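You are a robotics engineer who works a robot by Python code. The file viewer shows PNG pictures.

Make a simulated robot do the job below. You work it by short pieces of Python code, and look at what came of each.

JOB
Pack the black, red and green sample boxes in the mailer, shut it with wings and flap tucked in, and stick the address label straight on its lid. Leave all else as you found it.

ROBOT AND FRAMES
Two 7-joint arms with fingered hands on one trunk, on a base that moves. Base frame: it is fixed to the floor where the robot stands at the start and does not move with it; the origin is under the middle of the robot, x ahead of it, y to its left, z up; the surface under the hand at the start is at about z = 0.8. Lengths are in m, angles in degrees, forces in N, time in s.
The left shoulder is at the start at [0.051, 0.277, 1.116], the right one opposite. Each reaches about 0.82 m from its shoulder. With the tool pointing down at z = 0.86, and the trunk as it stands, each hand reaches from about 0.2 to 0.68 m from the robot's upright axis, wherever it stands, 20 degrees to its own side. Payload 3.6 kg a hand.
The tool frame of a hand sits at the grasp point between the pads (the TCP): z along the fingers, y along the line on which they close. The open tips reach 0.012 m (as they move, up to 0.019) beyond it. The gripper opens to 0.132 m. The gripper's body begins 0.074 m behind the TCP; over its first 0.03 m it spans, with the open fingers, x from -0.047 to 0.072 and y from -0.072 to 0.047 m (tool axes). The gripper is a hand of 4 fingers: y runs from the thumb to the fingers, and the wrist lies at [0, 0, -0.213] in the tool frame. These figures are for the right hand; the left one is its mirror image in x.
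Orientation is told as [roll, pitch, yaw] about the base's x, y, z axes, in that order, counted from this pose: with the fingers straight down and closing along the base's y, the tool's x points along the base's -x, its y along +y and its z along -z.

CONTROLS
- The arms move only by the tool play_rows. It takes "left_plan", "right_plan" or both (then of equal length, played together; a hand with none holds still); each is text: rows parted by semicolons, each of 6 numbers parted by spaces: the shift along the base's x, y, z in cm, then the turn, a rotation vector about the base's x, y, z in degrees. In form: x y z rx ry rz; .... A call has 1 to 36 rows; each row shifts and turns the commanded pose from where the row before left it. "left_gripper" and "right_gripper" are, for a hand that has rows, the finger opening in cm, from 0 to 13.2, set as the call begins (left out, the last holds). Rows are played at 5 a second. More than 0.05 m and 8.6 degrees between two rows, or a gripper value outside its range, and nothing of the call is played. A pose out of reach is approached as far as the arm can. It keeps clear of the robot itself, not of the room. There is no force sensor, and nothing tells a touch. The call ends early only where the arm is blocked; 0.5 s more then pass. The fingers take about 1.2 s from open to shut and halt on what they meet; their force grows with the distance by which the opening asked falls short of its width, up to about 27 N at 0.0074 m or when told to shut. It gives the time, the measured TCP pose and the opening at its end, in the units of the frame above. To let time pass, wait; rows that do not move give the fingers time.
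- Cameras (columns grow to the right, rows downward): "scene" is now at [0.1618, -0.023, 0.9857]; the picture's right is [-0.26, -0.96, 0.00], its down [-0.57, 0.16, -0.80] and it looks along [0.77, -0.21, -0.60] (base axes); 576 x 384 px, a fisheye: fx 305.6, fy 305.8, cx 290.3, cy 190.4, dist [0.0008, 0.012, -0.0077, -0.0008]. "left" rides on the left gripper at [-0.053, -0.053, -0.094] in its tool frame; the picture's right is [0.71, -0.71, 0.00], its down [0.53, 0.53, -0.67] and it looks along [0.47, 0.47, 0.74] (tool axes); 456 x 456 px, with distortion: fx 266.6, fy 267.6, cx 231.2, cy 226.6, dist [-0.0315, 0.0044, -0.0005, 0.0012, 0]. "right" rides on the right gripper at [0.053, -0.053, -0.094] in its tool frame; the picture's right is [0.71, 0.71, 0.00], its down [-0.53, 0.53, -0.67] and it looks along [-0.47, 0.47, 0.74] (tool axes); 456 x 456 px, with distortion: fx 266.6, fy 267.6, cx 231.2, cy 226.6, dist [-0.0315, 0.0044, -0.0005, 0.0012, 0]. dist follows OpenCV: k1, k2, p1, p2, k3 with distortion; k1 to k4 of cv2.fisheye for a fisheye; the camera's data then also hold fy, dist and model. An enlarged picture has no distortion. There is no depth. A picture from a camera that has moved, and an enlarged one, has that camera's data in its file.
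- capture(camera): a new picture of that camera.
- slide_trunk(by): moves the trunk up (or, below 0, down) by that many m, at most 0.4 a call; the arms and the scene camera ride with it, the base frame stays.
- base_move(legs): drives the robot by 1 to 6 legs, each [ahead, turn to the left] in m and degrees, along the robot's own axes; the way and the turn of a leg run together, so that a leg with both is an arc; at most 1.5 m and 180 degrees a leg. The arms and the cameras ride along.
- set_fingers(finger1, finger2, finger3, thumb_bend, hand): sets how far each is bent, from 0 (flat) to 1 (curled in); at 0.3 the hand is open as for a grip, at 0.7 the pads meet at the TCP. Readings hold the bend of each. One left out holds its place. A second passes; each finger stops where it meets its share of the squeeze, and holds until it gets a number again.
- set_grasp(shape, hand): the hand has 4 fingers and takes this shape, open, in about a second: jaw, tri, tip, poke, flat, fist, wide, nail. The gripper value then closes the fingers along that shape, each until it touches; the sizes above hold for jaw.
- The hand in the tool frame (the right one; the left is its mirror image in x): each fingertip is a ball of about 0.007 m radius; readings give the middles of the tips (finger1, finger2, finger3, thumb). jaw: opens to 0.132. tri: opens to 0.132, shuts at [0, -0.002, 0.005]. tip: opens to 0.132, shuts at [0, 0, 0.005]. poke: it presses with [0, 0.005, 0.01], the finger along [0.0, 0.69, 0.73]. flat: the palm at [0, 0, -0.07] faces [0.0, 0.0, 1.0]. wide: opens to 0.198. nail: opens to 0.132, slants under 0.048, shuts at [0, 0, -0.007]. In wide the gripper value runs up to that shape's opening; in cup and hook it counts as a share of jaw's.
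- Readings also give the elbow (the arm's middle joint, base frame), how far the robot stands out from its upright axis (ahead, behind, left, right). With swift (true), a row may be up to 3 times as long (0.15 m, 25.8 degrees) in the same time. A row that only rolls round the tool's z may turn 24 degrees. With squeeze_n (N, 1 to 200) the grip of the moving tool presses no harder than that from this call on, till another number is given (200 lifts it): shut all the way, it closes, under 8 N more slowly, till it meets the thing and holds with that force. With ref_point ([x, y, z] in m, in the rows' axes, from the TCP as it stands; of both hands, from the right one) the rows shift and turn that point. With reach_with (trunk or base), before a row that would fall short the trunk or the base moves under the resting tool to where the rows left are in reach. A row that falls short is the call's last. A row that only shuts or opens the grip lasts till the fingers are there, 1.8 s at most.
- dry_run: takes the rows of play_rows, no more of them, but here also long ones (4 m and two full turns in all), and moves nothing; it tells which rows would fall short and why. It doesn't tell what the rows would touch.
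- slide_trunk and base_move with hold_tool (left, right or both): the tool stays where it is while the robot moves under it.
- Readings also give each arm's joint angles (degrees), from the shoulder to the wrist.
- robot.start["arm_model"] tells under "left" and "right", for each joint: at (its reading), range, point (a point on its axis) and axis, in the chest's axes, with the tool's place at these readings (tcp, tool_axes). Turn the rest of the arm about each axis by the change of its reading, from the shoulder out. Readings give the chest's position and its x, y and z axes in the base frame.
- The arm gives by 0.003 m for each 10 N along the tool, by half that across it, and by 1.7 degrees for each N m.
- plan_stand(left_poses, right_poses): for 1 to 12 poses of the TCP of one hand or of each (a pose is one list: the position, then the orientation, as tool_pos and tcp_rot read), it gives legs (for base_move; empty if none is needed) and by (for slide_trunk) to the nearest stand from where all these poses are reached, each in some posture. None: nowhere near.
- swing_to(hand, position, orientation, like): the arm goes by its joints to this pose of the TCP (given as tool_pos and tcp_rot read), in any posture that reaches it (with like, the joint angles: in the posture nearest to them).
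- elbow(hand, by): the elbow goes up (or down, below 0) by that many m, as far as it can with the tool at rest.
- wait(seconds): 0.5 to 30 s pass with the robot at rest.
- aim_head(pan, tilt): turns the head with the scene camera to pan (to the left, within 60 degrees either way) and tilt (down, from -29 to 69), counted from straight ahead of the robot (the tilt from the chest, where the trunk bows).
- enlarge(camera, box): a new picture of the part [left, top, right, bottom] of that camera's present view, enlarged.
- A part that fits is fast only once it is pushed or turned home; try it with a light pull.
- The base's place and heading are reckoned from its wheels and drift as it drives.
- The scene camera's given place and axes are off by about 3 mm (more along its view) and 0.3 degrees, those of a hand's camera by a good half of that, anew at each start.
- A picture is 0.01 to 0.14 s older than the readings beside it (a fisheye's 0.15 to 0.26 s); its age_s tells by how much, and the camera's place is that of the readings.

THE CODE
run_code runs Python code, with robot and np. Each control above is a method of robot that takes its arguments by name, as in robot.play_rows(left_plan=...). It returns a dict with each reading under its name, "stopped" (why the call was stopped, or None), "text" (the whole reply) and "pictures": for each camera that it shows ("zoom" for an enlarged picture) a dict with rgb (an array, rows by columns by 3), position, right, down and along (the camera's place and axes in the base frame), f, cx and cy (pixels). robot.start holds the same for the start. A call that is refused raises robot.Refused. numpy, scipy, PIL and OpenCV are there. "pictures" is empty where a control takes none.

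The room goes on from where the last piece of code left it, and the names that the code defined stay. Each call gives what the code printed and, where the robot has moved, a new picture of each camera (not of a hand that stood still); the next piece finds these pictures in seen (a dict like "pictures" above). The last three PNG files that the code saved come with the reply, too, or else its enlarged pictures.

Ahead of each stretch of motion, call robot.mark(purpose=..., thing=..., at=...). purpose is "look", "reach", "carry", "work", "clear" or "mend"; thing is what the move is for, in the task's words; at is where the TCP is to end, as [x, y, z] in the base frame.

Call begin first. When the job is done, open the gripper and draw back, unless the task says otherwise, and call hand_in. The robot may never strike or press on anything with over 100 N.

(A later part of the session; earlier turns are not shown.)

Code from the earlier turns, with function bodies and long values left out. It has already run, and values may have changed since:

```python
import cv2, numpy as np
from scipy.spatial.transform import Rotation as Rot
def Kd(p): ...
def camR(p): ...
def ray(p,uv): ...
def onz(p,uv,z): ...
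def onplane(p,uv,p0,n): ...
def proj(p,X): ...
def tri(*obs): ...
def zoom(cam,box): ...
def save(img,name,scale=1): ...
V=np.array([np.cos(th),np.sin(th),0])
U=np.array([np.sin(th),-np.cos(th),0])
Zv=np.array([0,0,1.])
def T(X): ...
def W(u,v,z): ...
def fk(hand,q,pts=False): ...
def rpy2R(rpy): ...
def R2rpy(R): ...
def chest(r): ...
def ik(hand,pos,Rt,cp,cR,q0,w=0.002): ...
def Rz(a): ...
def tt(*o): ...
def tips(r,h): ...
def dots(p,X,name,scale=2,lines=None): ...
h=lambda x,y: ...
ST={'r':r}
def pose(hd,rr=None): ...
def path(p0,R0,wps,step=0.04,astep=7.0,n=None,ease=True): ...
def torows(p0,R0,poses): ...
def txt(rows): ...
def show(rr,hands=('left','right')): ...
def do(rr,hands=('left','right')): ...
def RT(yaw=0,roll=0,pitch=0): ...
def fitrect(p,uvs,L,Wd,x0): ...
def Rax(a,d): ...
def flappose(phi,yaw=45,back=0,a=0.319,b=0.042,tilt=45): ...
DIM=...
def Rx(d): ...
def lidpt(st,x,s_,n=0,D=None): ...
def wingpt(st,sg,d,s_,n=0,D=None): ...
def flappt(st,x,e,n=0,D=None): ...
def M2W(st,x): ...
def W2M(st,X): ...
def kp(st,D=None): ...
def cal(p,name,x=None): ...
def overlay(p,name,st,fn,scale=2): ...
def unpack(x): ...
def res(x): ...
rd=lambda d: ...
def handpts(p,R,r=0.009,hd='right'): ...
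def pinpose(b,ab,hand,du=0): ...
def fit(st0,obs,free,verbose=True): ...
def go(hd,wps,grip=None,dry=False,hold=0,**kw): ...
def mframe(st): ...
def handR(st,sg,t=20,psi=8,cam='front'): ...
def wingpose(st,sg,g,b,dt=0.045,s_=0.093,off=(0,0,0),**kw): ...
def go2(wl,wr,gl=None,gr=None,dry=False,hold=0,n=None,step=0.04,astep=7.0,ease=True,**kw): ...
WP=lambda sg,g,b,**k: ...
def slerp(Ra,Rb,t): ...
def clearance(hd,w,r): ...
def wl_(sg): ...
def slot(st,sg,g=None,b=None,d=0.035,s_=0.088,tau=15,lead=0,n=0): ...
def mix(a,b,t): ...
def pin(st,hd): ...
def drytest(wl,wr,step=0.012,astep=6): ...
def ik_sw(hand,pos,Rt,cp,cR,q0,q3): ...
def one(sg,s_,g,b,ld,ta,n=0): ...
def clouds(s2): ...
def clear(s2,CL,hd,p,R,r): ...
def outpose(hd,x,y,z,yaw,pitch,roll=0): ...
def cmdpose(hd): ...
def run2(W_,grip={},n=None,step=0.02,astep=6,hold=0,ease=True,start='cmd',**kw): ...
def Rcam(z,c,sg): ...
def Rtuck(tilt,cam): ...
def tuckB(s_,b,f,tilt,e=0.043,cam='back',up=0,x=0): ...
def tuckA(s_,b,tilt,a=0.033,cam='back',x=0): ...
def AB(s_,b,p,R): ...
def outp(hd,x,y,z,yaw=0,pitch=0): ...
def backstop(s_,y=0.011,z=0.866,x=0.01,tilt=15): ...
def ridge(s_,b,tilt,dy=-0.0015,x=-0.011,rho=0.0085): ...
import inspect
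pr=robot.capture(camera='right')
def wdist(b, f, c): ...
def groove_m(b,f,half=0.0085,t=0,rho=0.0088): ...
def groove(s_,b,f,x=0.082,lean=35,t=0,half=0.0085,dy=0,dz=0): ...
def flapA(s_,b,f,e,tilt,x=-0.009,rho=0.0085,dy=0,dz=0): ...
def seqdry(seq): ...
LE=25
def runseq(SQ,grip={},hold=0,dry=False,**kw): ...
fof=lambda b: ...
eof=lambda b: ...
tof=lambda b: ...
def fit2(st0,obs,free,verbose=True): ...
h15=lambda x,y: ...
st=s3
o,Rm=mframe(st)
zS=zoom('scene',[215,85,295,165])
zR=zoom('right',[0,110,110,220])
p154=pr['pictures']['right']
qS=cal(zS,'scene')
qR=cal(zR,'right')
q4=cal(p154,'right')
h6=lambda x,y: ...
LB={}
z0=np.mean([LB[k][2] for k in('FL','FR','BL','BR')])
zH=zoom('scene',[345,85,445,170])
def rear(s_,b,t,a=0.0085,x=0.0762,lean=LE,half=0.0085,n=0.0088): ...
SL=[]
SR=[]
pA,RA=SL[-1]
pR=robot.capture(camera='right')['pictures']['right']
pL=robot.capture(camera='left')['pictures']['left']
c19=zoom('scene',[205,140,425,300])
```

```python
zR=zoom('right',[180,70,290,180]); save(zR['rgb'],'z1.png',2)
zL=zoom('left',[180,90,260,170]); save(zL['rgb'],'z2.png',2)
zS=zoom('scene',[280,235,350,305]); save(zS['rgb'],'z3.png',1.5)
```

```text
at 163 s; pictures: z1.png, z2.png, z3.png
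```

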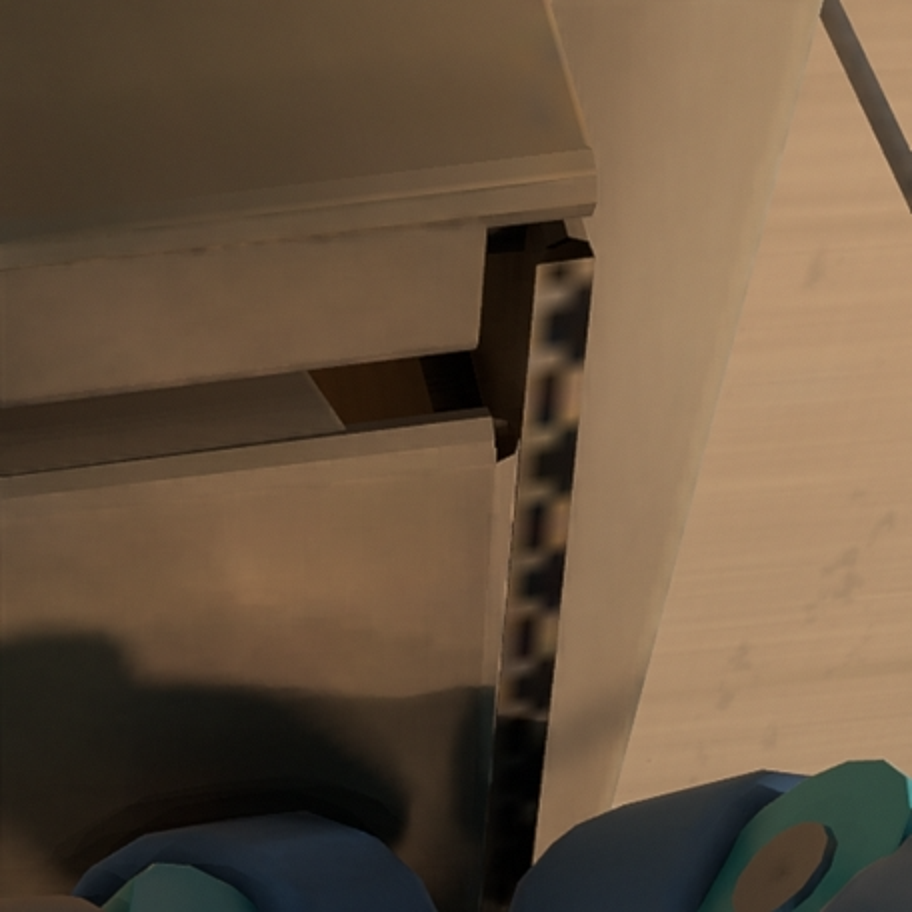

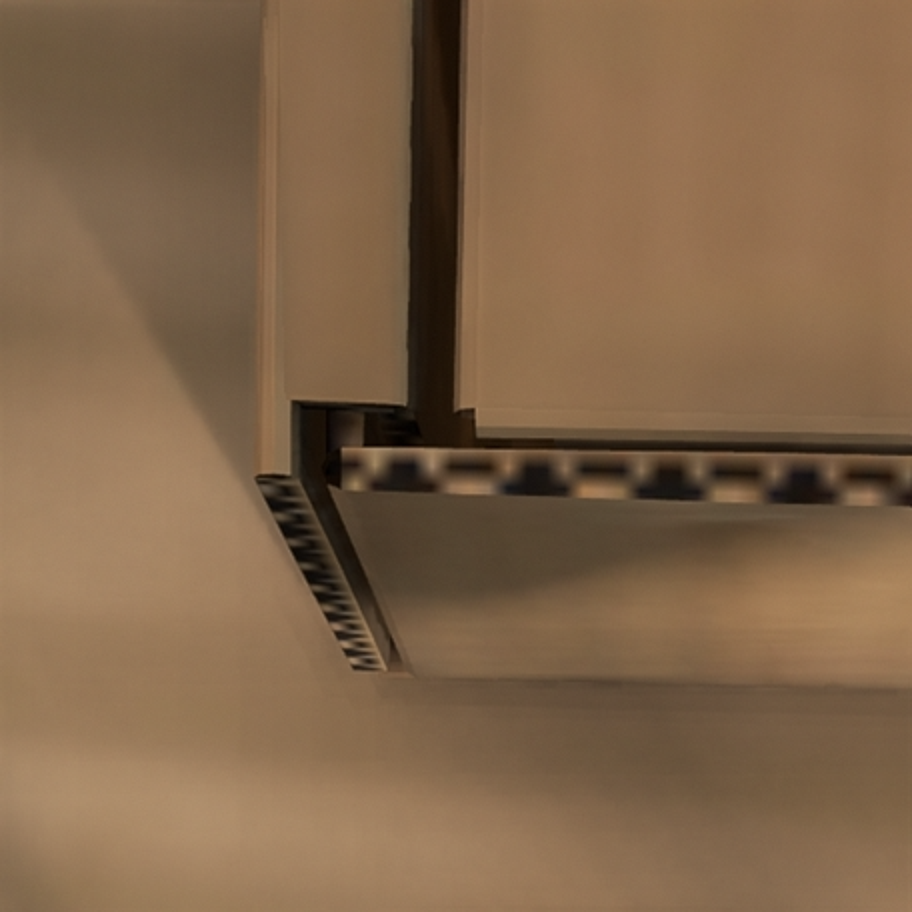

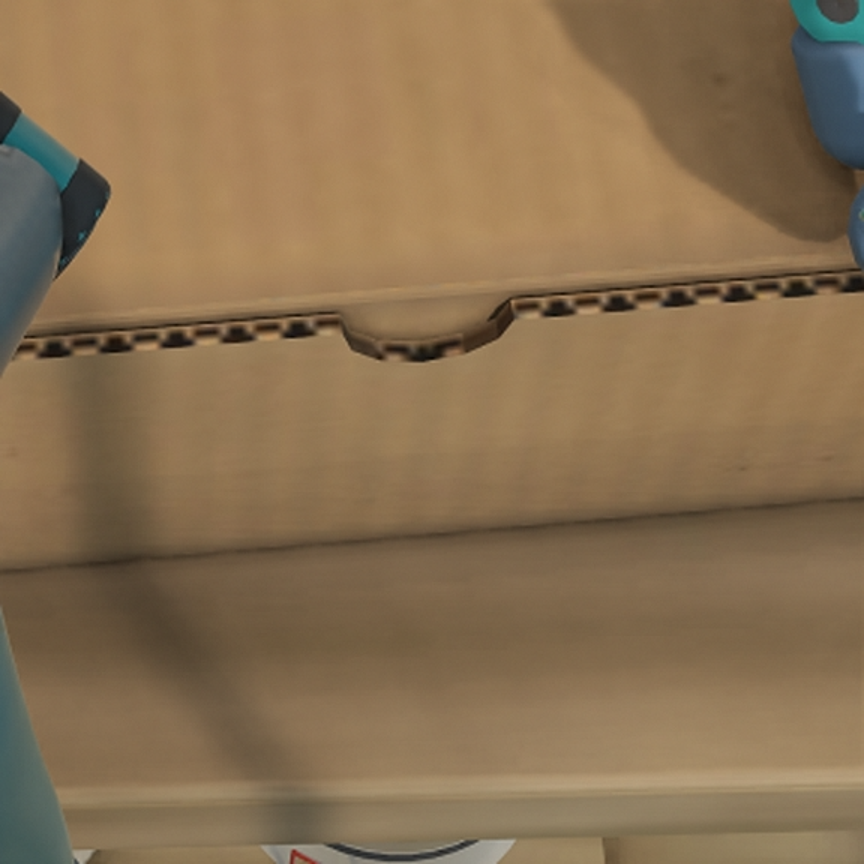

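```python
obs=[(c19,'scene',[('BL',h(160,378)),('BR',h(829,334)),('FbR',h(891,824)),(('FL','FR'),h(400,774)),(('FL','FR'),h(700,750))]),
 (zR,'right',[('FR',h(595,165))]),(zL,'left',[('FL',h(257,477)),('FbL',h(355,670)),(('FL','FR'),h(900,505))])]
st=fit2(dict(st,b=90,f=90,gL=88,gR=88),obs,['u','v','yaw']);o,Rm=mframe(st);Xm,Ym=Rm[:,0],Rm[:,1]
LYAW=-1.7;LC0=W(0.1547,0.318,0.8765)
def lframe(yaw,pitch=0): return np.array([U,V,Zv]).T@Rz(yaw)@Rx(-pitch)
def lpinch(C,RL,psi,tau,px,py):
    ps,ta=np.radians(psi),np.radians(tau)
    z=RL@[np.sin(ps)*np.cos(ta),np.cos(ps)*np.cos(ta),-np.sin(ta)]
    return C+RL@[px,py,0]-z*0.005,Rcam(z,RL[:,2],-1)
def place(psi,tau,px,py,pitch,hfar=0.0,x=0.012):
    RL=lframe(st['yaw'],pitch);far=M2W(st,[x,-0.0145,DIM['H']+0.0015+hfar])
    return lpinch(far-RL[:,1]*0.114,RL,psi,tau,px,py)
def dry1(hd,poses):
    t=robot.dry_run(**{hd+'_plan':txt(torows(*pose(hd),poses))})['text']
    return [l[:260] for l in t.split('\n') if 'fingertips' not in l]
for psi,tau,px in((0,30,0),(15,25,-0.008),(25,15,-0.015),(38,6,-0.02),(45,5,-0.02)):
    g=lpinch(LC0,lframe(LYAW),psi,tau,px,0.010);pre=(g[0]-g[1][:,2]*0.04,g[1])
    mid=(W(0.08,0.16,0.98),slerp(pose('left')[1],g[1],0.6))
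    pl_=place(psi,0,px,0.010,18)
    print(psi,tau,dry1('left',[mid,pre,g]));print('    ',dry1('left',[mid,pre,g,(g[0]+0.07*Zv,g[1]),(pl_[0]+0.04*Zv,pl_[1]),pl_,(pl_[0]-pl_[1][:,2]*0.04,pl_[1])]))
```

```text
{'u': 0.2408, 'v': 0.2204, 'yaw': 3.3009, 'b': 90.0, 'f': 90.0, 'gL': 88.0, 'gR': 88.0, 'dz': 0.0021} [-0.8  2.8  2.1  0.   4.1  0.1 -1.5 -0.3 -2.6  2.1 -0.7 -0.2  0.3 -0.3  1.3]
0 30 ["left hand would fall short: row 3 (row 3: the arm would meet the robot's body; short by 0.007 m and 0.0 degrees; the last pose is in reach with the trunk moved by -0.1 m; with reach_with the robot looks for a place from which the rows are in reach)"]
     ["left hand would fall short: row 3, 5, 6, 7 (row 3: the arm would meet the robot's body; short by 0.007 m and 0.0 degrees; the last pose is in reach with the trunk moved by -0.55 m; with reach_with the robot looks for a place from which the rows are in reach)"]
15 25 ['every row is in reach']
     ['every row is in reach']
25 15 ['left hand would fall short: row 3 (row 3: the arm is stretched; short by 0.01 m and 0.0 degrees; the last pose is in reach with the trunk moved by -0.1 m; with reach_with the robot looks for a place from which the rows are in reach)']
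     ['left hand would fall short: row 3 (row 3: the arm is stretched; short by 0.01 m and 0.0 degrees; another posture of the arm reaches the last pose; with reach_with the robot looks for a place from which the rows are in reach)']
38 6 ['left hand would fall short: row 2, 3 (row 2: the arm is stretched; short by 0.012 m and 2.0 degrees; the last pose is in reach with the trunk moved by -0.15 m; with reach_with the robot looks for a place from which the rows are in reach)']
     ['left hand would fall short: row 2, 3, 4 (row 2: the arm is stretched; short by 0.012 m and 2.0 degrees; another posture of the arm reaches the last pose; with reach_with the robot looks for a place from which the rows are in reach)']
45 5 ['left hand would fall short: row 2, 3 (row 2: the arm is stretched; short by 0.022 m and 4.0 degrees; the last pose is in reach with the trunk moved by -0.15 m; with reach_with the robot looks for a place from which the rows are in reach)']
     ['left hand would fall short: row 2, 3, 4 (row 2: the arm is stretched; short by 0.022 m and 4.0 degrees; another posture of the arm reaches the last pose; with reach_with the robot looks for a place from which the rows are in reach)']
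at 163 s; pictures: scene
```

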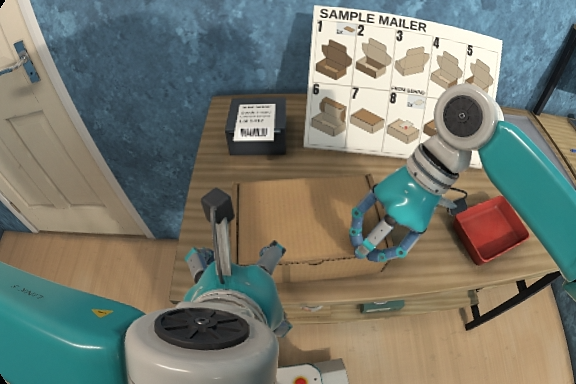

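```python
PSI,TAU,PX,PY=17,26,-0.011,0.012
g=lpinch(LC0,lframe(LYAW),PSI,TAU,PX,PY);zg=g[1][:,2]
hdir=zg-Zv*zg[2];hdir/=np.linalg.norm(hdir)
pre=(g[0]-hdir*0.036+0.011*Zv,g[1])
pl0,Rl0=cmdpose('left')
wl=[(W(0.115,0.10,0.965),slerp(Rl0,g[1],0.5)),(pre[0]-zg*0.085+0.006*Zv,slerp(Rl0,g[1],0.95)),pre]
CL=clouds(st)
P=path(pl0,Rl0,wl,0.025,6,None,True)
for p,R in P+[g]: print(T(p).round(3),min(clear(st,CL,'left',p,R,0.024).values()))
print(dry1('left',wl+[g]))
pl_=place(PSI,0,PX,PY,16);print(T(pl_[0]),clear(st,CL,'left',*pl_,0.01))
pl_=place(PSI,0,PX,PY,20);print(T(pl_[0]),clear(st,CL,'left',*pl_,0.01))
wr=[rear(st,92,-10,0.01),]
w2=rear(st,90,0,0.06,x=0.125,n=0.05)
print(dry1('right',wr+[w2]))
```

```text
[0.147 0.032 0.945] 64.6
[0.136 0.052 0.955] 61.2
[0.126 0.073 0.962] 62.1
[0.117 0.094 0.965] 64.5
[0.11  0.115 0.964] 63.5
[0.106 0.139 0.96 ] 59.4
[0.104 0.163 0.953] 52.7
[0.104 0.187 0.945] 44.2
[0.105 0.21  0.937] 34.2
[0.109 0.231 0.928] 24.6
[0.114 0.251 0.917] 14.4
[0.121 0.271 0.905] 3.3
[0.128 0.285 0.895] 0.7
[0.131 0.292 0.89 ] 1.2
[0.143 0.326 0.879] 11.9
['every row is in reach']
[0.2471 0.1034 0.9104] {'flap': np.float64(2.8), 'lid': np.float64(2.9), 'rim': np.float64(1.5), 'wing': np.float64(57.6)}
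[0.2469 0.1057 0.9174] {'flap': np.float64(11.2), 'lid': np.float64(11.2), 'rim': np.float64(10.3), 'wing': np.float64(59.3)}
['every row is in reach']
at 163 s; pictures: scene
```

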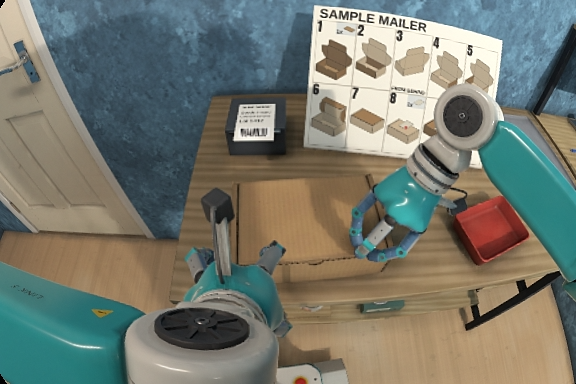

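```python
def palmclear(p,R):
    X=np.array([p+R@np.array([d[0]*0.036,d[1]*0.036,z]) for d in[(1,0),(0,1),(-1,0),(0,-1),(.6,.6),(-.6,.6),(.6,-.6),(-.6,-.6)] for z in(-0.076,-0.09,-0.105)])
    X=(X-o)@Rm;return round(1000*(min(CL['rim'].query(X)[0].min(),CL['lid'].query(X)[0].min())-0.014),1)
for psi,tau,px in((17,26,-0.011),(17,32,-0.011),(22,28,-0.016),(22,32,-0.016),(12,33,-0.008),(28,26,-0.018),(30,22,-0.02)):
    g=lpinch(LC0,lframe(LYAW),psi,tau,px,PY);zg=g[1][:,2];hdir=zg-Zv*zg[2];hdir/=np.linalg.norm(hdir)
    pre=(g[0]-hdir*0.030+0.013*Zv,g[1])
    wl=[(W(0.11,0.10,0.965),slerp(Rl0,g[1],0.5)),(pre[0]-zg*0.085+0.008*Zv,slerp(Rl0,g[1],0.95)),pre]
    P=path(pl0,Rl0,wl,0.025,6,None,True)+[g]
    print(psi,tau,min(min(clear(st,CL,'left',p,R,0.024).values()) for p,R in P),min(palmclear(p,R) for p,R in P),dry1('left',wl+[g,(g[0]+0.07*Zv,g[1]),place(psi,0,px,PY,20)]))
```

```text
17 26 6.3 8.0 ['every row is in reach']
17 32 11.5 17.3 ['every row is in reach']
22 28 9.3 12.2 ['every row is in reach']
22 32 12.5 18.3 ['every row is in reach']
12 33 12.1 15.3 ['every row is in reach']
28 26 11.9 14.5 ['every row is in reach']
30 22 14.2 15.0 ['every row is in reach']
at 163 s; pictures: scene
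```

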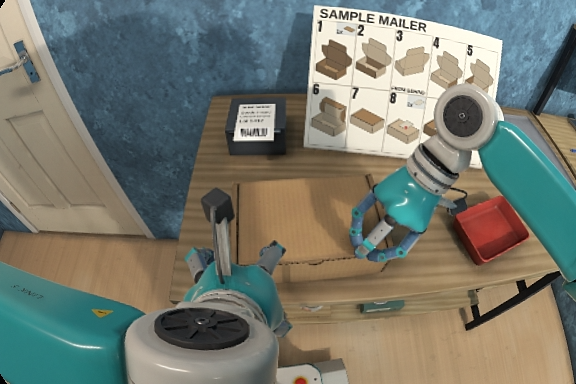

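```python
PSI,PX,PY=17,-0.011,0.012
robot.mark(purpose='work',thing="mailer's lid",at=[float(v) for v in rear(st,92.2,-10,0.01)[0]])
p0,R0_=cmdpose('right')
r=runseq({'right':[(p0-0.002*Zv,R0_),(p0-0.0038*Zv,R0_)]})
print('pressed',[ (W2M(st,t)).round(4) for t in tips(ST['r'],'right')], (cmdpose('right')[0]-pose('right')[0])@Rm)
zP=zoom('right',[180,70,290,180]); save(zP['rgb'],'z1.png',2)
g=lpinch(LC0,lframe(LYAW),PSI,32,PX,PY);zg=g[1][:,2];hdir=zg-Zv*zg[2];hdir/=np.linalg.norm(hdir)
pre=(g[0]-hdir*0.030+0.012*Zv,g[1])
pl0,Rl0=cmdpose('left')
wl=[(W(0.11,0.10,0.965),slerp(Rl0,g[1],0.5)),(pre[0]-zg*0.085+0.008*Zv,slerp(Rl0,g[1],0.95)),pre]
w2=rear(st,90,0,0.075,x=0.125,n=0.055)
robot.mark(purpose='reach',thing="address label",at=[float(v) for v in pre[0]])
r=run2({'left':wl,'right':[(p0+0.022*Zv,R0_),w2]},grip={'left':3.2},step=0.025,astep=6)
pR=robot.capture(camera='right')['pictures']['right']; pL=robot.capture(camera='left')['pictures']['left']
c19=zoom('scene',[205,100,425,320]); save(c19['rgb'],'o1.png',2); save(pL['rgb'],'o2.png',2)
```

```text
right T [0.3188 0.0847 0.8935] rpyT [25.6 -9.9 44.1] gap 0.0104 q [6.0, 13.1, -20.8, 93.7, 41.7, -91.7, -106.0] elbow [ 0.539 -0.13   1.091]
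   tips [[0.0125, 0.0005, 0.0051], [-0.0004, 0.0111, 0.0052], [-0.0106, 0.0006, 0.0053], [0.0, -0.0113, 0.0055]] bend [0.67, 0.67, 0.67, 0.67]
clock 164.1 stopped None robot [ 0.2116 -0.2489] 54.1 chest z 1.3898
["right joints allow a turn about the tool's z of: [110.0, -80.0]"]
pressed [array([ 0.0757, -0.1504,  0.8849]), array([ 0.0606, -0.1477,  0.8916]), array([ 0.0606, -0.1333,  0.8888]), array([ 0.0749, -0.1336,  0.8817])] [ 0.0002  0.0003 -0.0008]
left T [0.1331 0.2979 0.8922] rpyT [-48.7 -37.   43.8] gap 0.0319 q [47.6, 11.6, -90.0, 54.7, -25.0, -32.5, -118.2] elbow [-0.101 -0.018  1.183]
   tips [[-0.0222, -0.0005, 0.0041], [0.0011, 0.0231, 0.0051], [0.0219, -0.0008, 0.0053], [-0.0002, -0.0233, 0.0052]] bend [0.61, 0.6, 0.61, 0.6]
right T [0.3639 0.1521 0.9409] rpyT [ 18.5 -17.6  45.8] gap 0.0105 q [9.6, 18.0, -13.9, 98.1, 43.7, -92.3, -110.7] elbow [ 0.569 -0.106  1.101]
   tips [[0.0125, 0.0005, 0.0051], [-0.0004, 0.0111, 0.0052], [-0.0106, 0.0006, 0.0053], [0.0004, -0.0124, 0.0061]] bend [0.67, 0.67, 0.67, 0.67]
clock 167.8 stopped None robot [ 0.2116 -0.2489] 54.1 chest z 1.3902
["left joints allow a turn about the tool's z of: [100.0, -160.0]", "right joints allow a turn about the tool's z of: [130.0, -80.0]"]
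at 168 s; pictures: scene, right, left, z1.png, o1.png, o2.png
```

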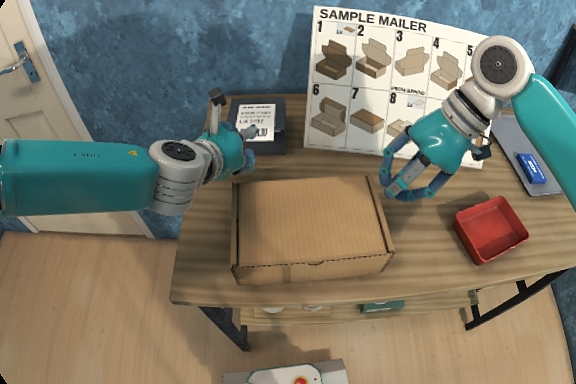

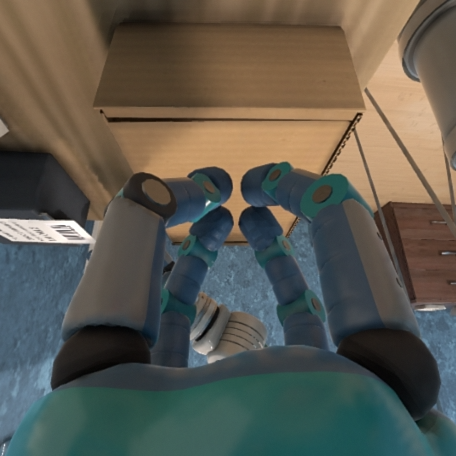

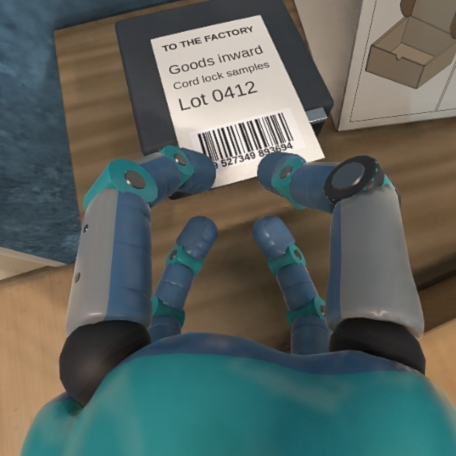

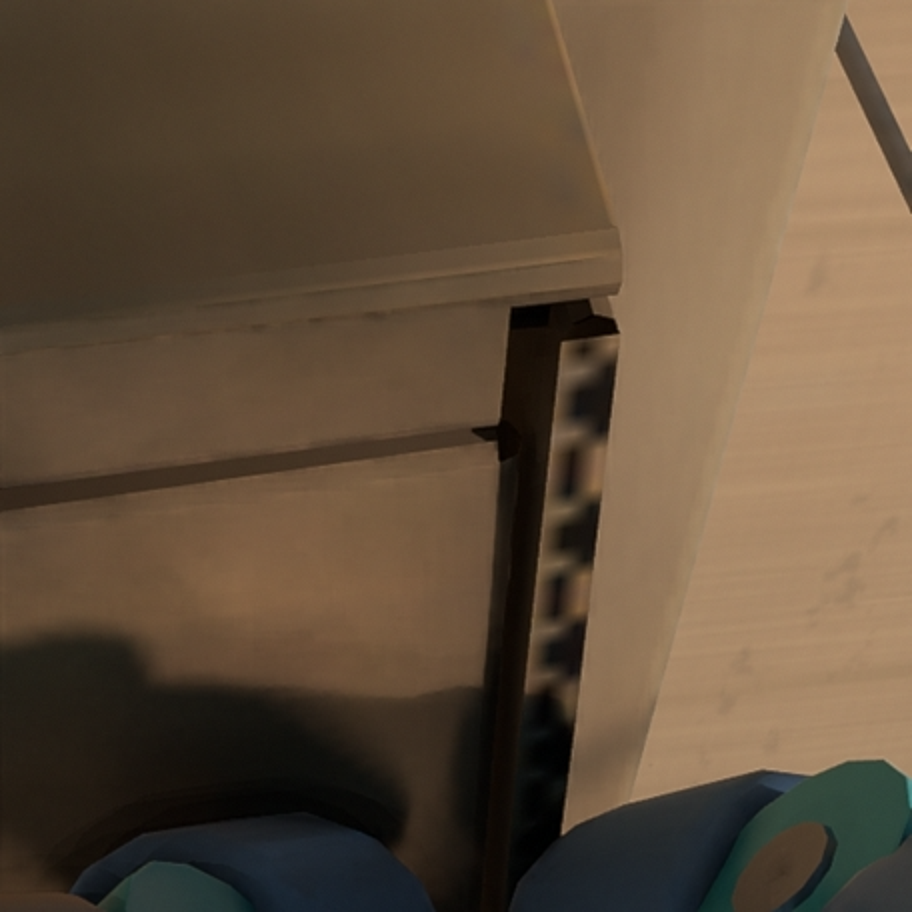

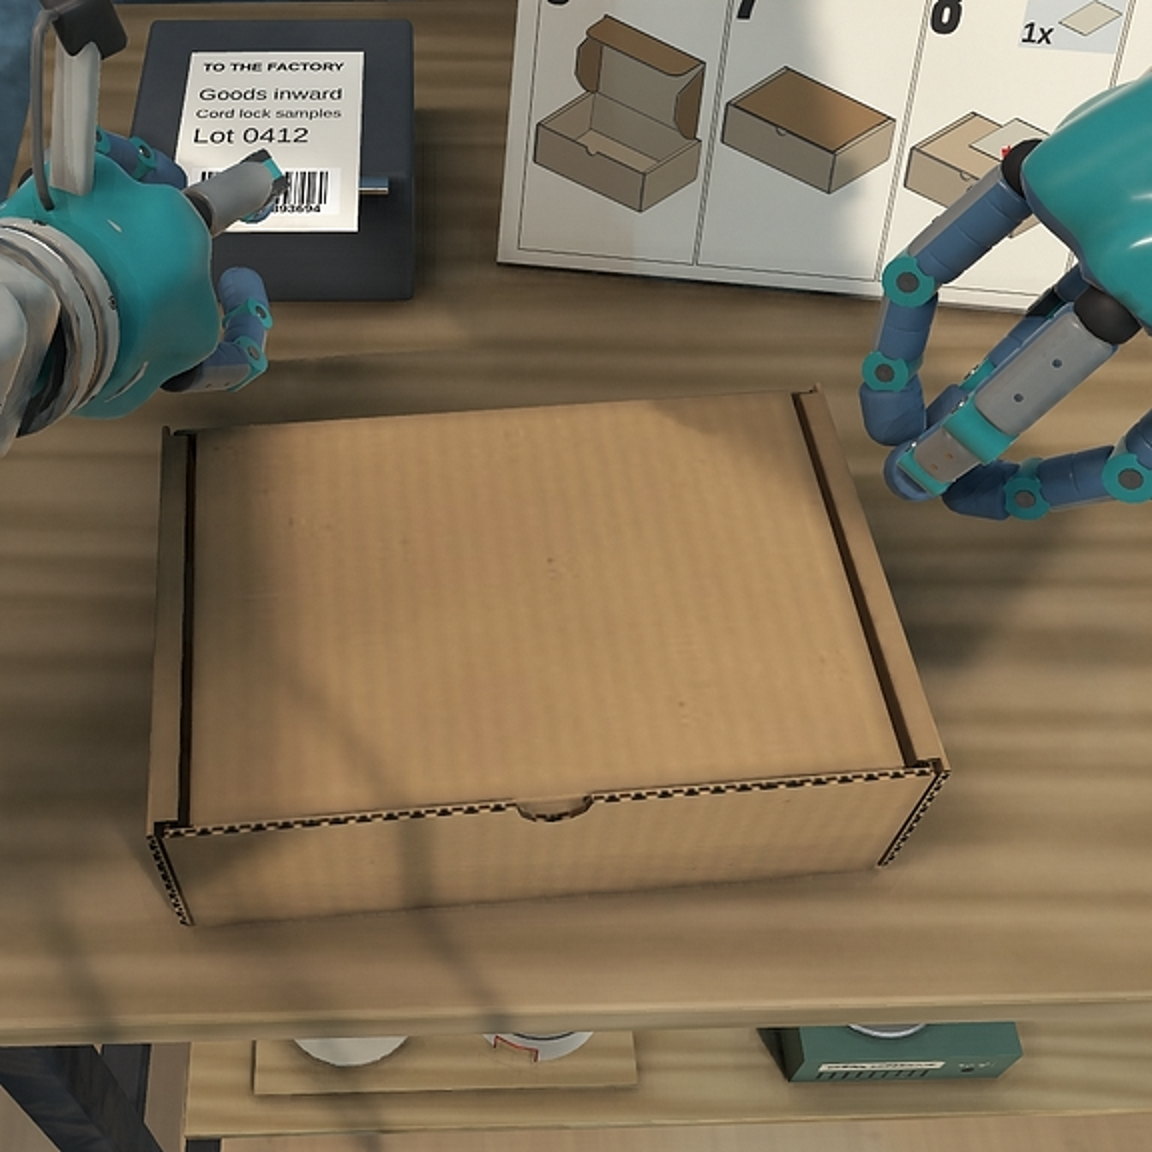

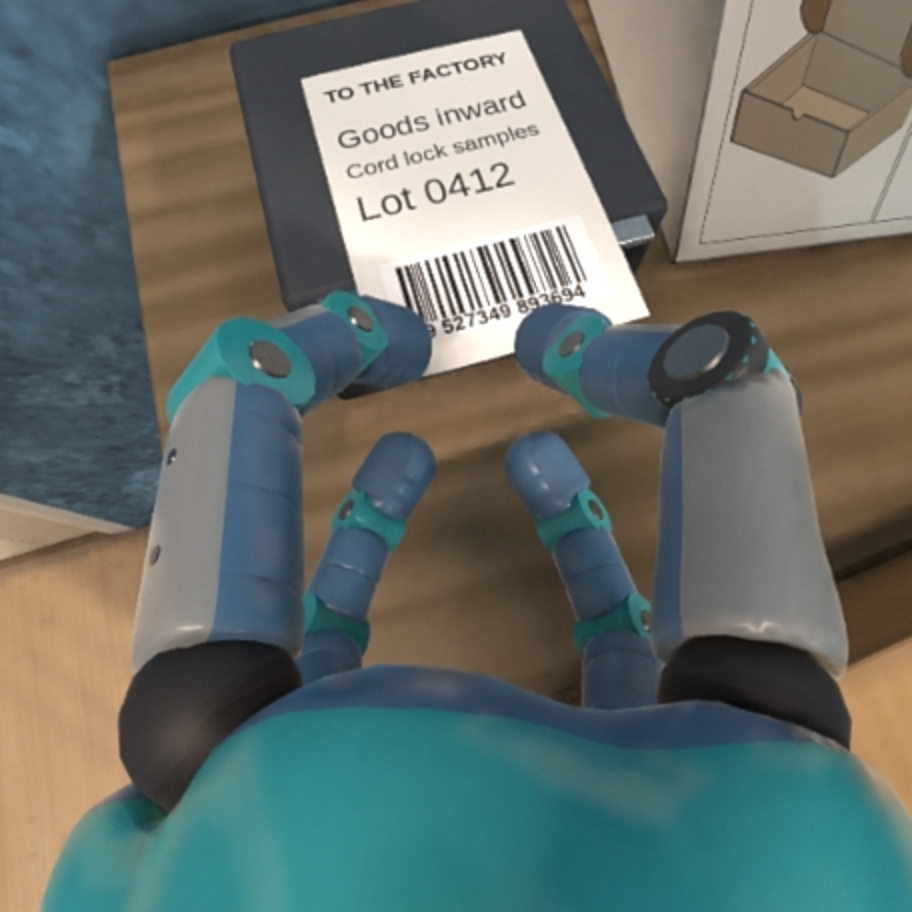

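```python
zL=zoom('left',[130,0,350,220]); save(zL['rgb'],'z1.png',2)
zR=zoom('right',[0,170,120,290]); save(zR['rgb'],'z2.png',2)
zR2=zoom('right',[300,80,380,160]); save(zR2['rgb'],'z3.png',2)
qL=cal(zL,'left');qR_=cal(zR,'right')
for k in('FL','FR','BL','BR'): print(k,(proj(qL,LB[k])[0]*2+.5).round(0),(proj(qR_,LB[k])[0]*2+.5).round(0))
```

```text
FL [255. 807.] [753. 559.]
FR [801. 656.] [570. 393.]
BL [ 78. 160.] [ 97. 532.]
BR [533.  63.] [-257.  349.]
at 168 s; pictures: z1.png, z2.png, z3.png
```

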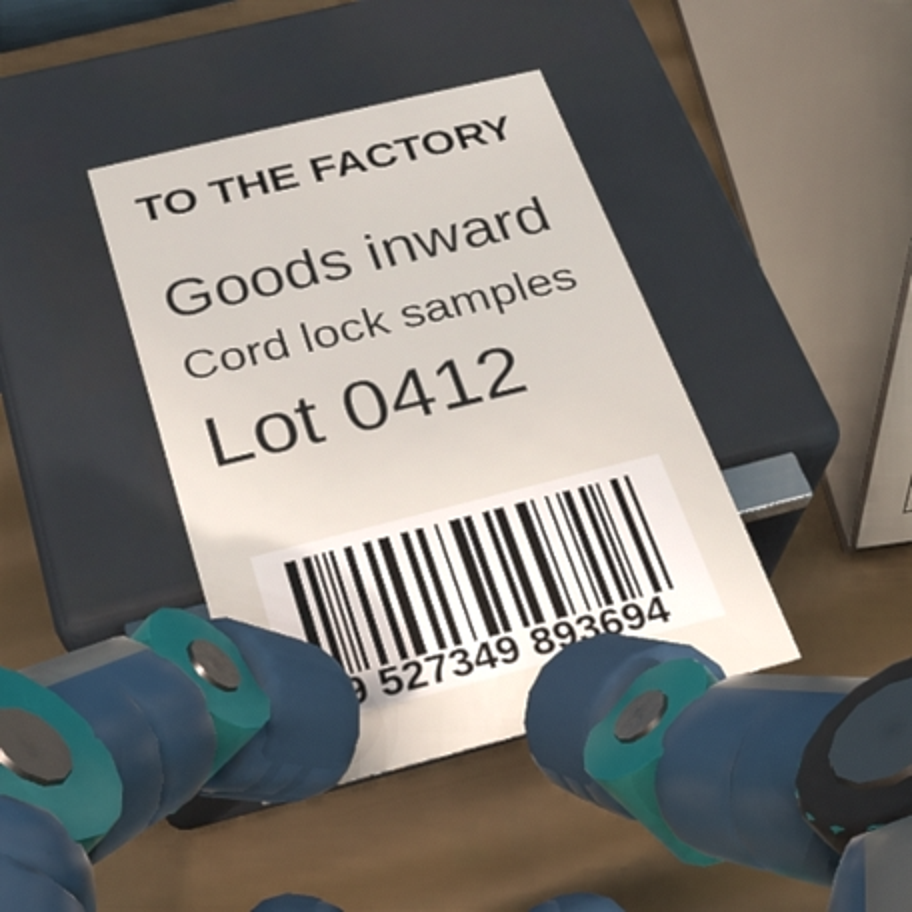

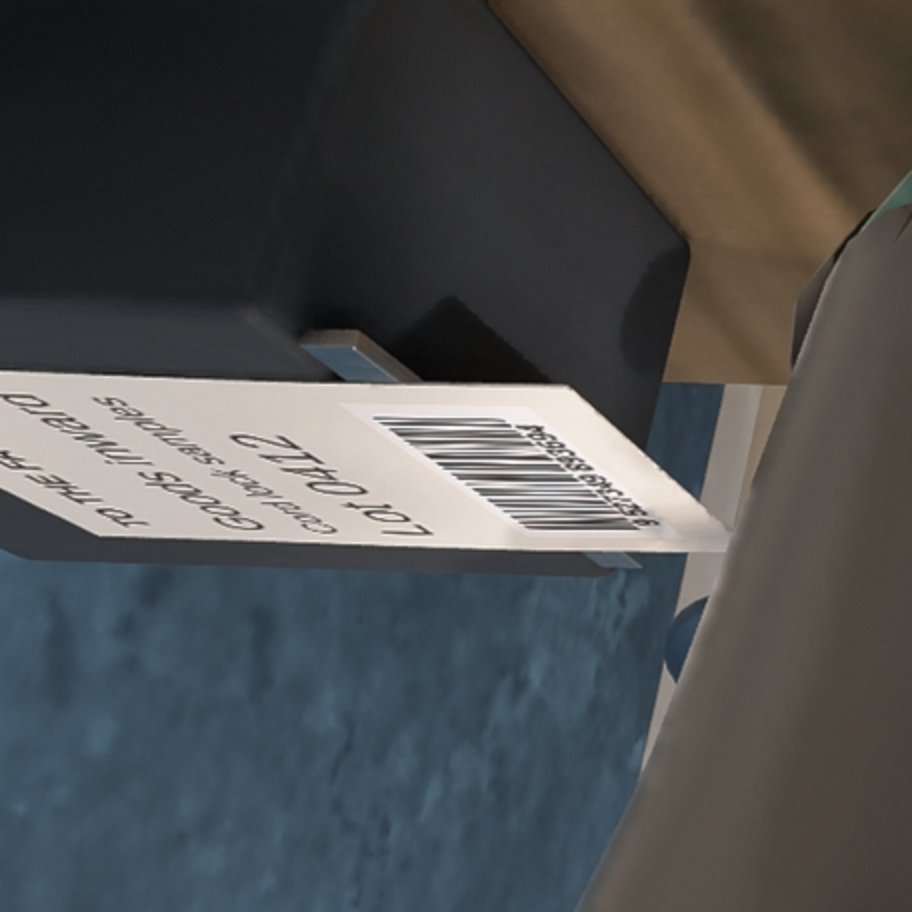

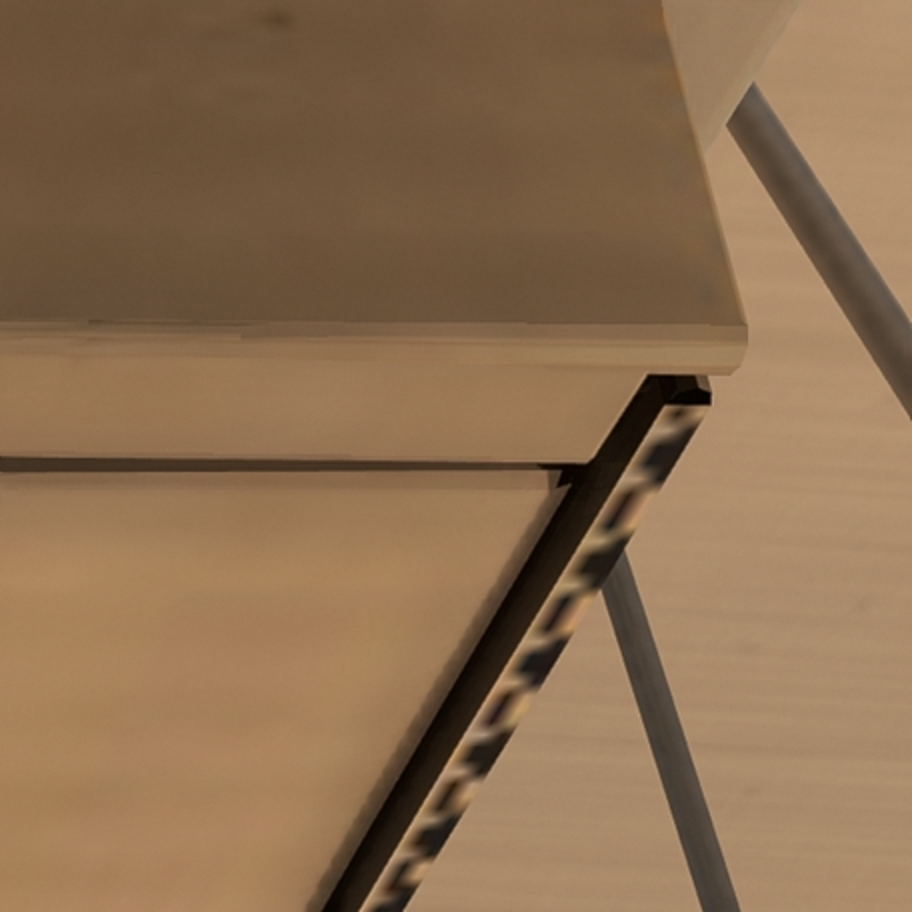

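```python
X,e=tri((qL,h(802,658)),(qR_,h(567,385)));print(T(X).round(4),e)
X2,e=tri((qL,h(88,171)),(qR_,h(100,535)));print(T(X2).round(4),e)
LC0=W(0.1547,0.3182,float(np.clip(X[2],0.8745,0.877)))
g=lpinch(LC0,lframe(LYAW),PSI,25,PX,PY);gm=lpinch(LC0,lframe(LYAW),PSI,28.5,PX,PY)
wl=[(gm[0]-hdir*0.014+0.004*Zv,gm[1]),g]
P=path(*cmdpose('left'),wl,0.009,3,None,True)
for p,R in P:
    tp=[lframe(LYAW).T@(p+R@np.array(t)-LC0) for t in ST['r']['left_fingertips']]
    print(min(clear(st,CL,'left',p,R,0.024).values()),palmclear(p,R),[tuple((t[1:]*1000).round(0)) for t in tp])
```

```text
[0.193  0.3168 0.8755] [0.1, 0.1]
[0.122  0.4304 0.8768] [0.7, 0.7]
11.1 12.9 [(np.float64(-2.0), np.float64(25.0)), (np.float64(-17.0), np.float64(-4.0)), (np.float64(-25.0), np.float64(-3.0)), (np.float64(-10.0), np.float64(24.0))]
11.2 9.1 [(np.float64(4.0), np.float64(21.0)), (np.float64(-11.0), np.float64(-8.0)), (np.float64(-19.0), np.float64(-6.0)), (np.float64(-4.0), np.float64(21.0))]
11.7 8.0 [(np.float64(10.0), np.float64(19.0)), (np.float64(-5.0), np.float64(-11.0)), (np.float64(-13.0), np.float64(-9.0)), (np.float64(1.0), np.float64(19.0))]
12.2 6.1 [(np.float64(15.0), np.float64(17.0)), (np.float64(2.0), np.float64(-13.0)), (np.float64(-6.0), np.float64(-12.0)), (np.float64(7.0), np.float64(17.0))]
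10.1 5.7 [(np.float64(20.0), np.float64(15.0)), (np.float64(7.0), np.float64(-15.0)), (np.float64(-1.0), np.float64(-13.0)), (np.float64(12.0), np.float64(15.0))]
9.3 5.7 [(np.float64(22.0), np.float64(15.0)), (np.float64(10.0), np.float64(-16.0)), (np.float64(2.0), np.float64(-14.0)), (np.float64(14.0), np.float64(15.0))]
at 168 s; pictures: scene
```

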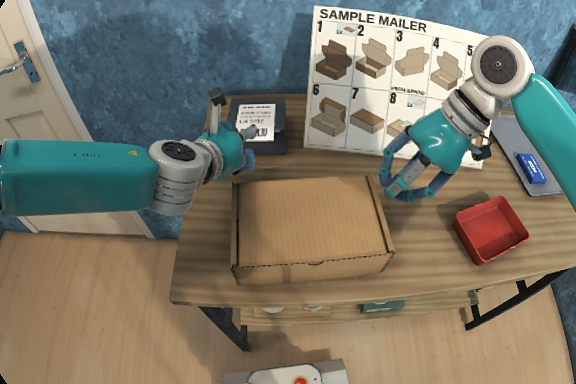

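```python
robot.mark(purpose='reach',thing="address label",at=[float(v) for v in g[0]])
r=run2({'left':wl},step=0.009,astep=3)
r=do(robot.play_rows(left_plan='0 0 0 0 0 0',left_gripper=0,squeeze_n=10),('left',))
print([(lframe(LYAW).T@(t-LC0)*1000).round(1) for t in tips(ST['r'],'left')])
zL=zoom('left',[110,0,370,260]); save(zL['rgb'],'z1.png',2)
zR=zoom('right',[0,170,120,290]); save(zR['rgb'],'z2.png',2)
zS=zoom('scene',[205,85,305,185]); save(zS['rgb'],'z3.png',1.5)
```

```text
left T [0.1422 0.3269 0.8786] rpyT [-57.  -40.   48.4] gap 0.0319 q [45.7, -1.7, -87.5, 26.0, -61.7, -24.2, -84.5] elbow [-0.03  -0.035  1.17 ]
   tips [[-0.0222, -0.0005, 0.0041], [0.0011, 0.0231, 0.0051], [0.0219, -0.0008, 0.0053], [-0.0002, -0.0233, 0.0052]] bend [0.61, 0.6, 0.61, 0.6]
clock 169.4 stopped None robot [ 0.2116 -0.2489] 54.1 chest z 1.3902
["left joints allow a turn about the tool's z of: [100.0, -260.0]"]
left T [0.1443 0.3272 0.8802] rpyT [-57.4 -40.1  48.7] gap 0.0033 q [45.8, -1.6, -87.5, 26.2, -61.7, -24.6, -84.5] elbow [-0.03  -0.035  1.17 ]
   tips [[-0.0076, 0.0004, 0.0055], [0.001, 0.007, 0.0047], [0.0068, 0.0005, 0.004], [0.0004, -0.0076, 0.0051]] bend [0.69, 0.7, 0.7, 0.69]
clock 171.5 stopped None robot [ 0.2116 -0.2489] 54.1 chest z 1.3902
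["left joints allow a turn about the tool's z of: [100.0, -260.0]"]
[array([-13.9,  17.2,   7.1]), array([-14.1,  11.8,  -2.4]), array([-5.9,  8.8, -1.7]), array([-3.2, 13.5,  7.2])]
at 172 s; pictures: scene, left, z1.png, z2.png, z3.png
```

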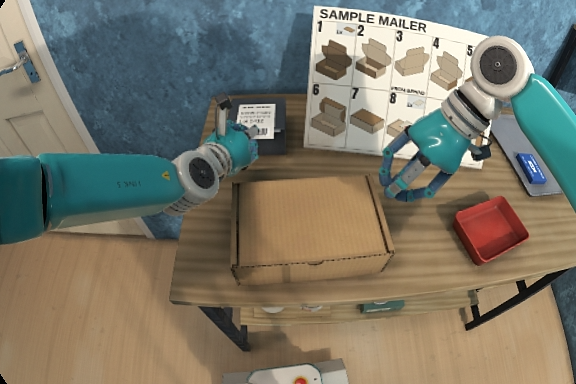

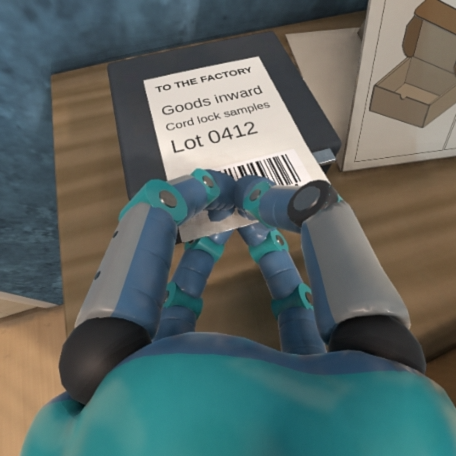

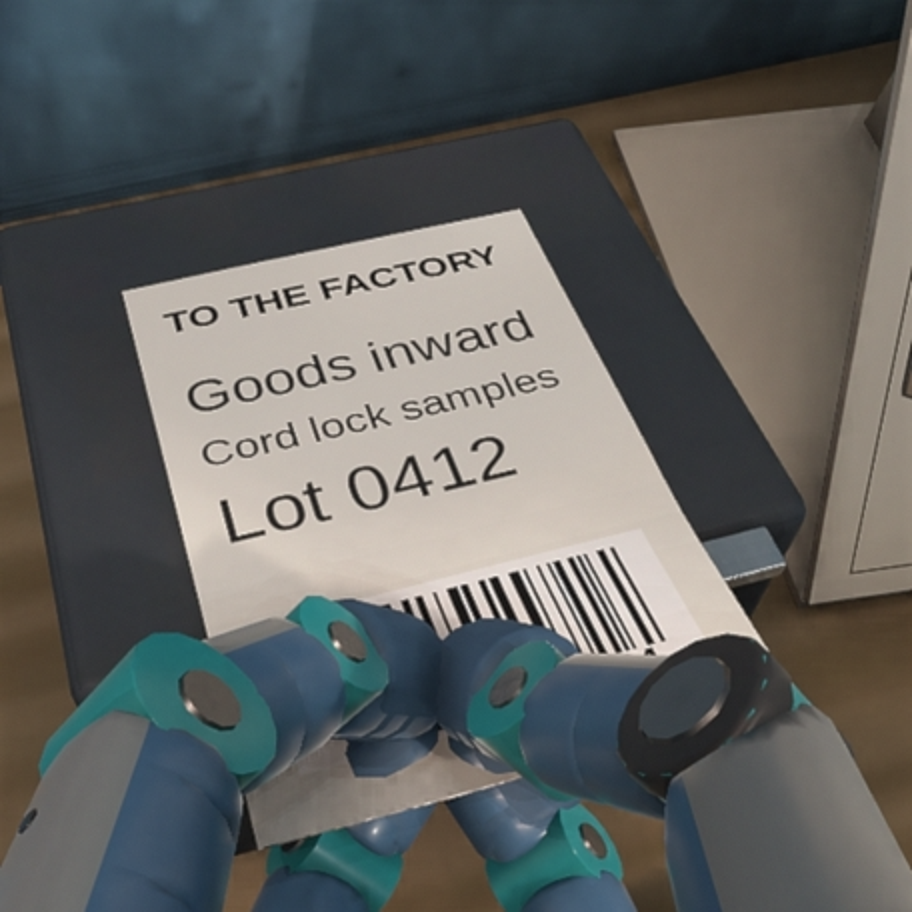

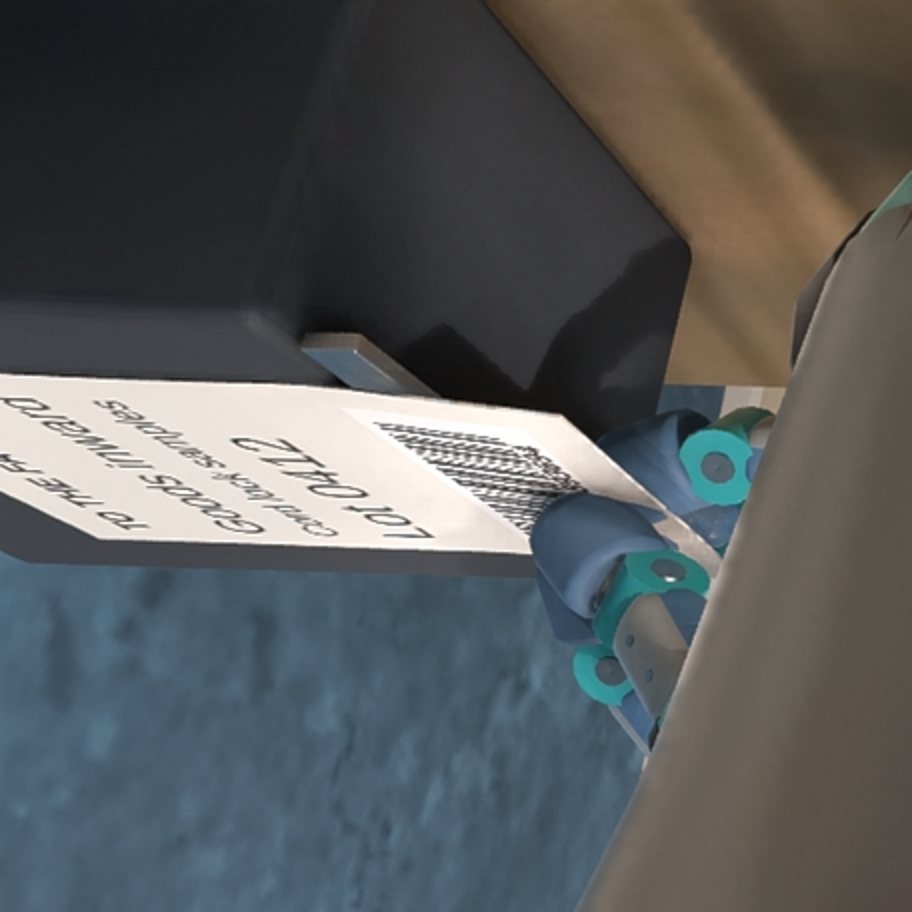

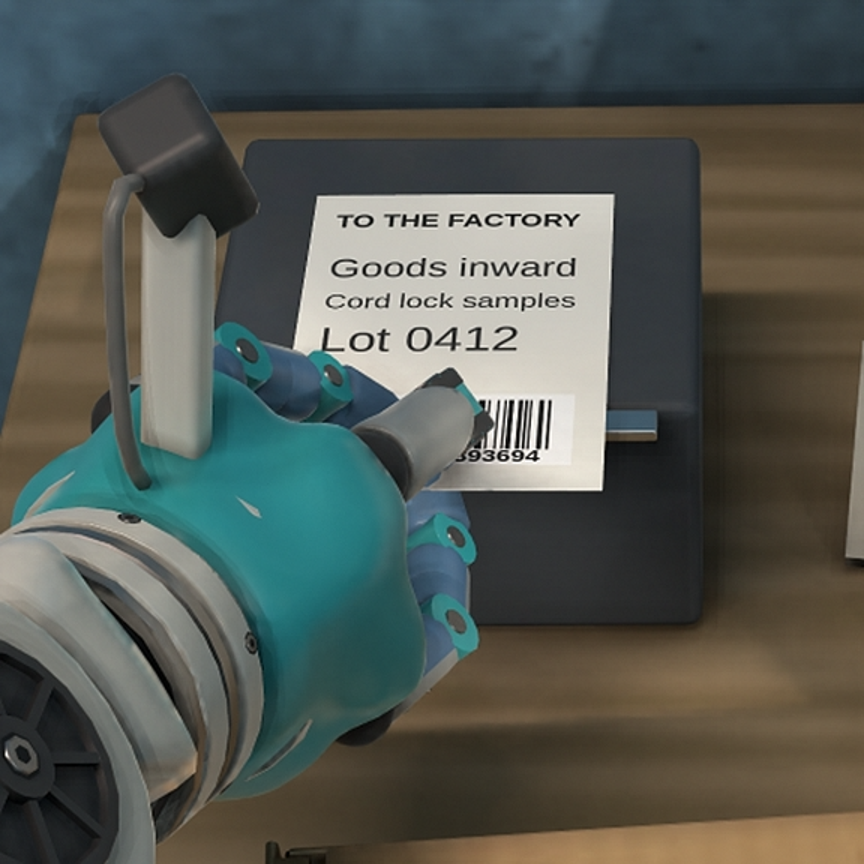

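```python
RL0=lframe(LYAW);pc,Rc=cmdpose('left');tipc=pc+Rc[:,2]*0.005
def peel(up,back,dp):
    R=Rot.from_rotvec(-RL0[:,0]*np.radians(dp)).as_matrix()@Rc
    return tipc+up*Zv+back*RL0[:,1]-R[:,2]*0.005,R
wl=[peel(0.015,0.004,3),peel(0.035,0.011,7)]
robot.mark(purpose='carry',thing="address label",at=[float(v) for v in wl[-1][0]])
r=run2({'left':wl},step=0.007,astep=3)
print((cmdpose('left')[0]-pose('left')[0])@RL0)
zL=zoom('left',[110,0,370,260]); save(zL['rgb'],'z1.png',2)
zR=zoom('right',[0,170,130,300]); save(zR['rgb'],'z2.png',2)
zS=zoom('scene',[205,75,305,175]); save(zS['rgb'],'z3.png',1.5)
```

```text
left T [0.1441 0.3382 0.9125] rpyT [-50.8 -35.2  44.5] gap 0.0028 q [50.7, 8.0, -85.8, 46.0, -23.0, -24.6, -119.6] elbow [-0.079 -0.006  1.195]
   tips [[-0.0066, 0.0002, 0.0044], [0.001, 0.007, 0.0047], [0.0079, -0.0004, 0.0043], [0.0003, -0.0066, 0.0058]] bend [0.7, 0.7, 0.7, 0.69]
clock 173.4 stopped None robot [ 0.2116 -0.2489] 54.1 chest z 1.39
["left joints allow a turn about the tool's z of: [110.0, -140.0]"]
[-0.0012 -0.0004  0.0009]
at 173 s; pictures: scene, left, z1.png, z2.png, z3.png
```

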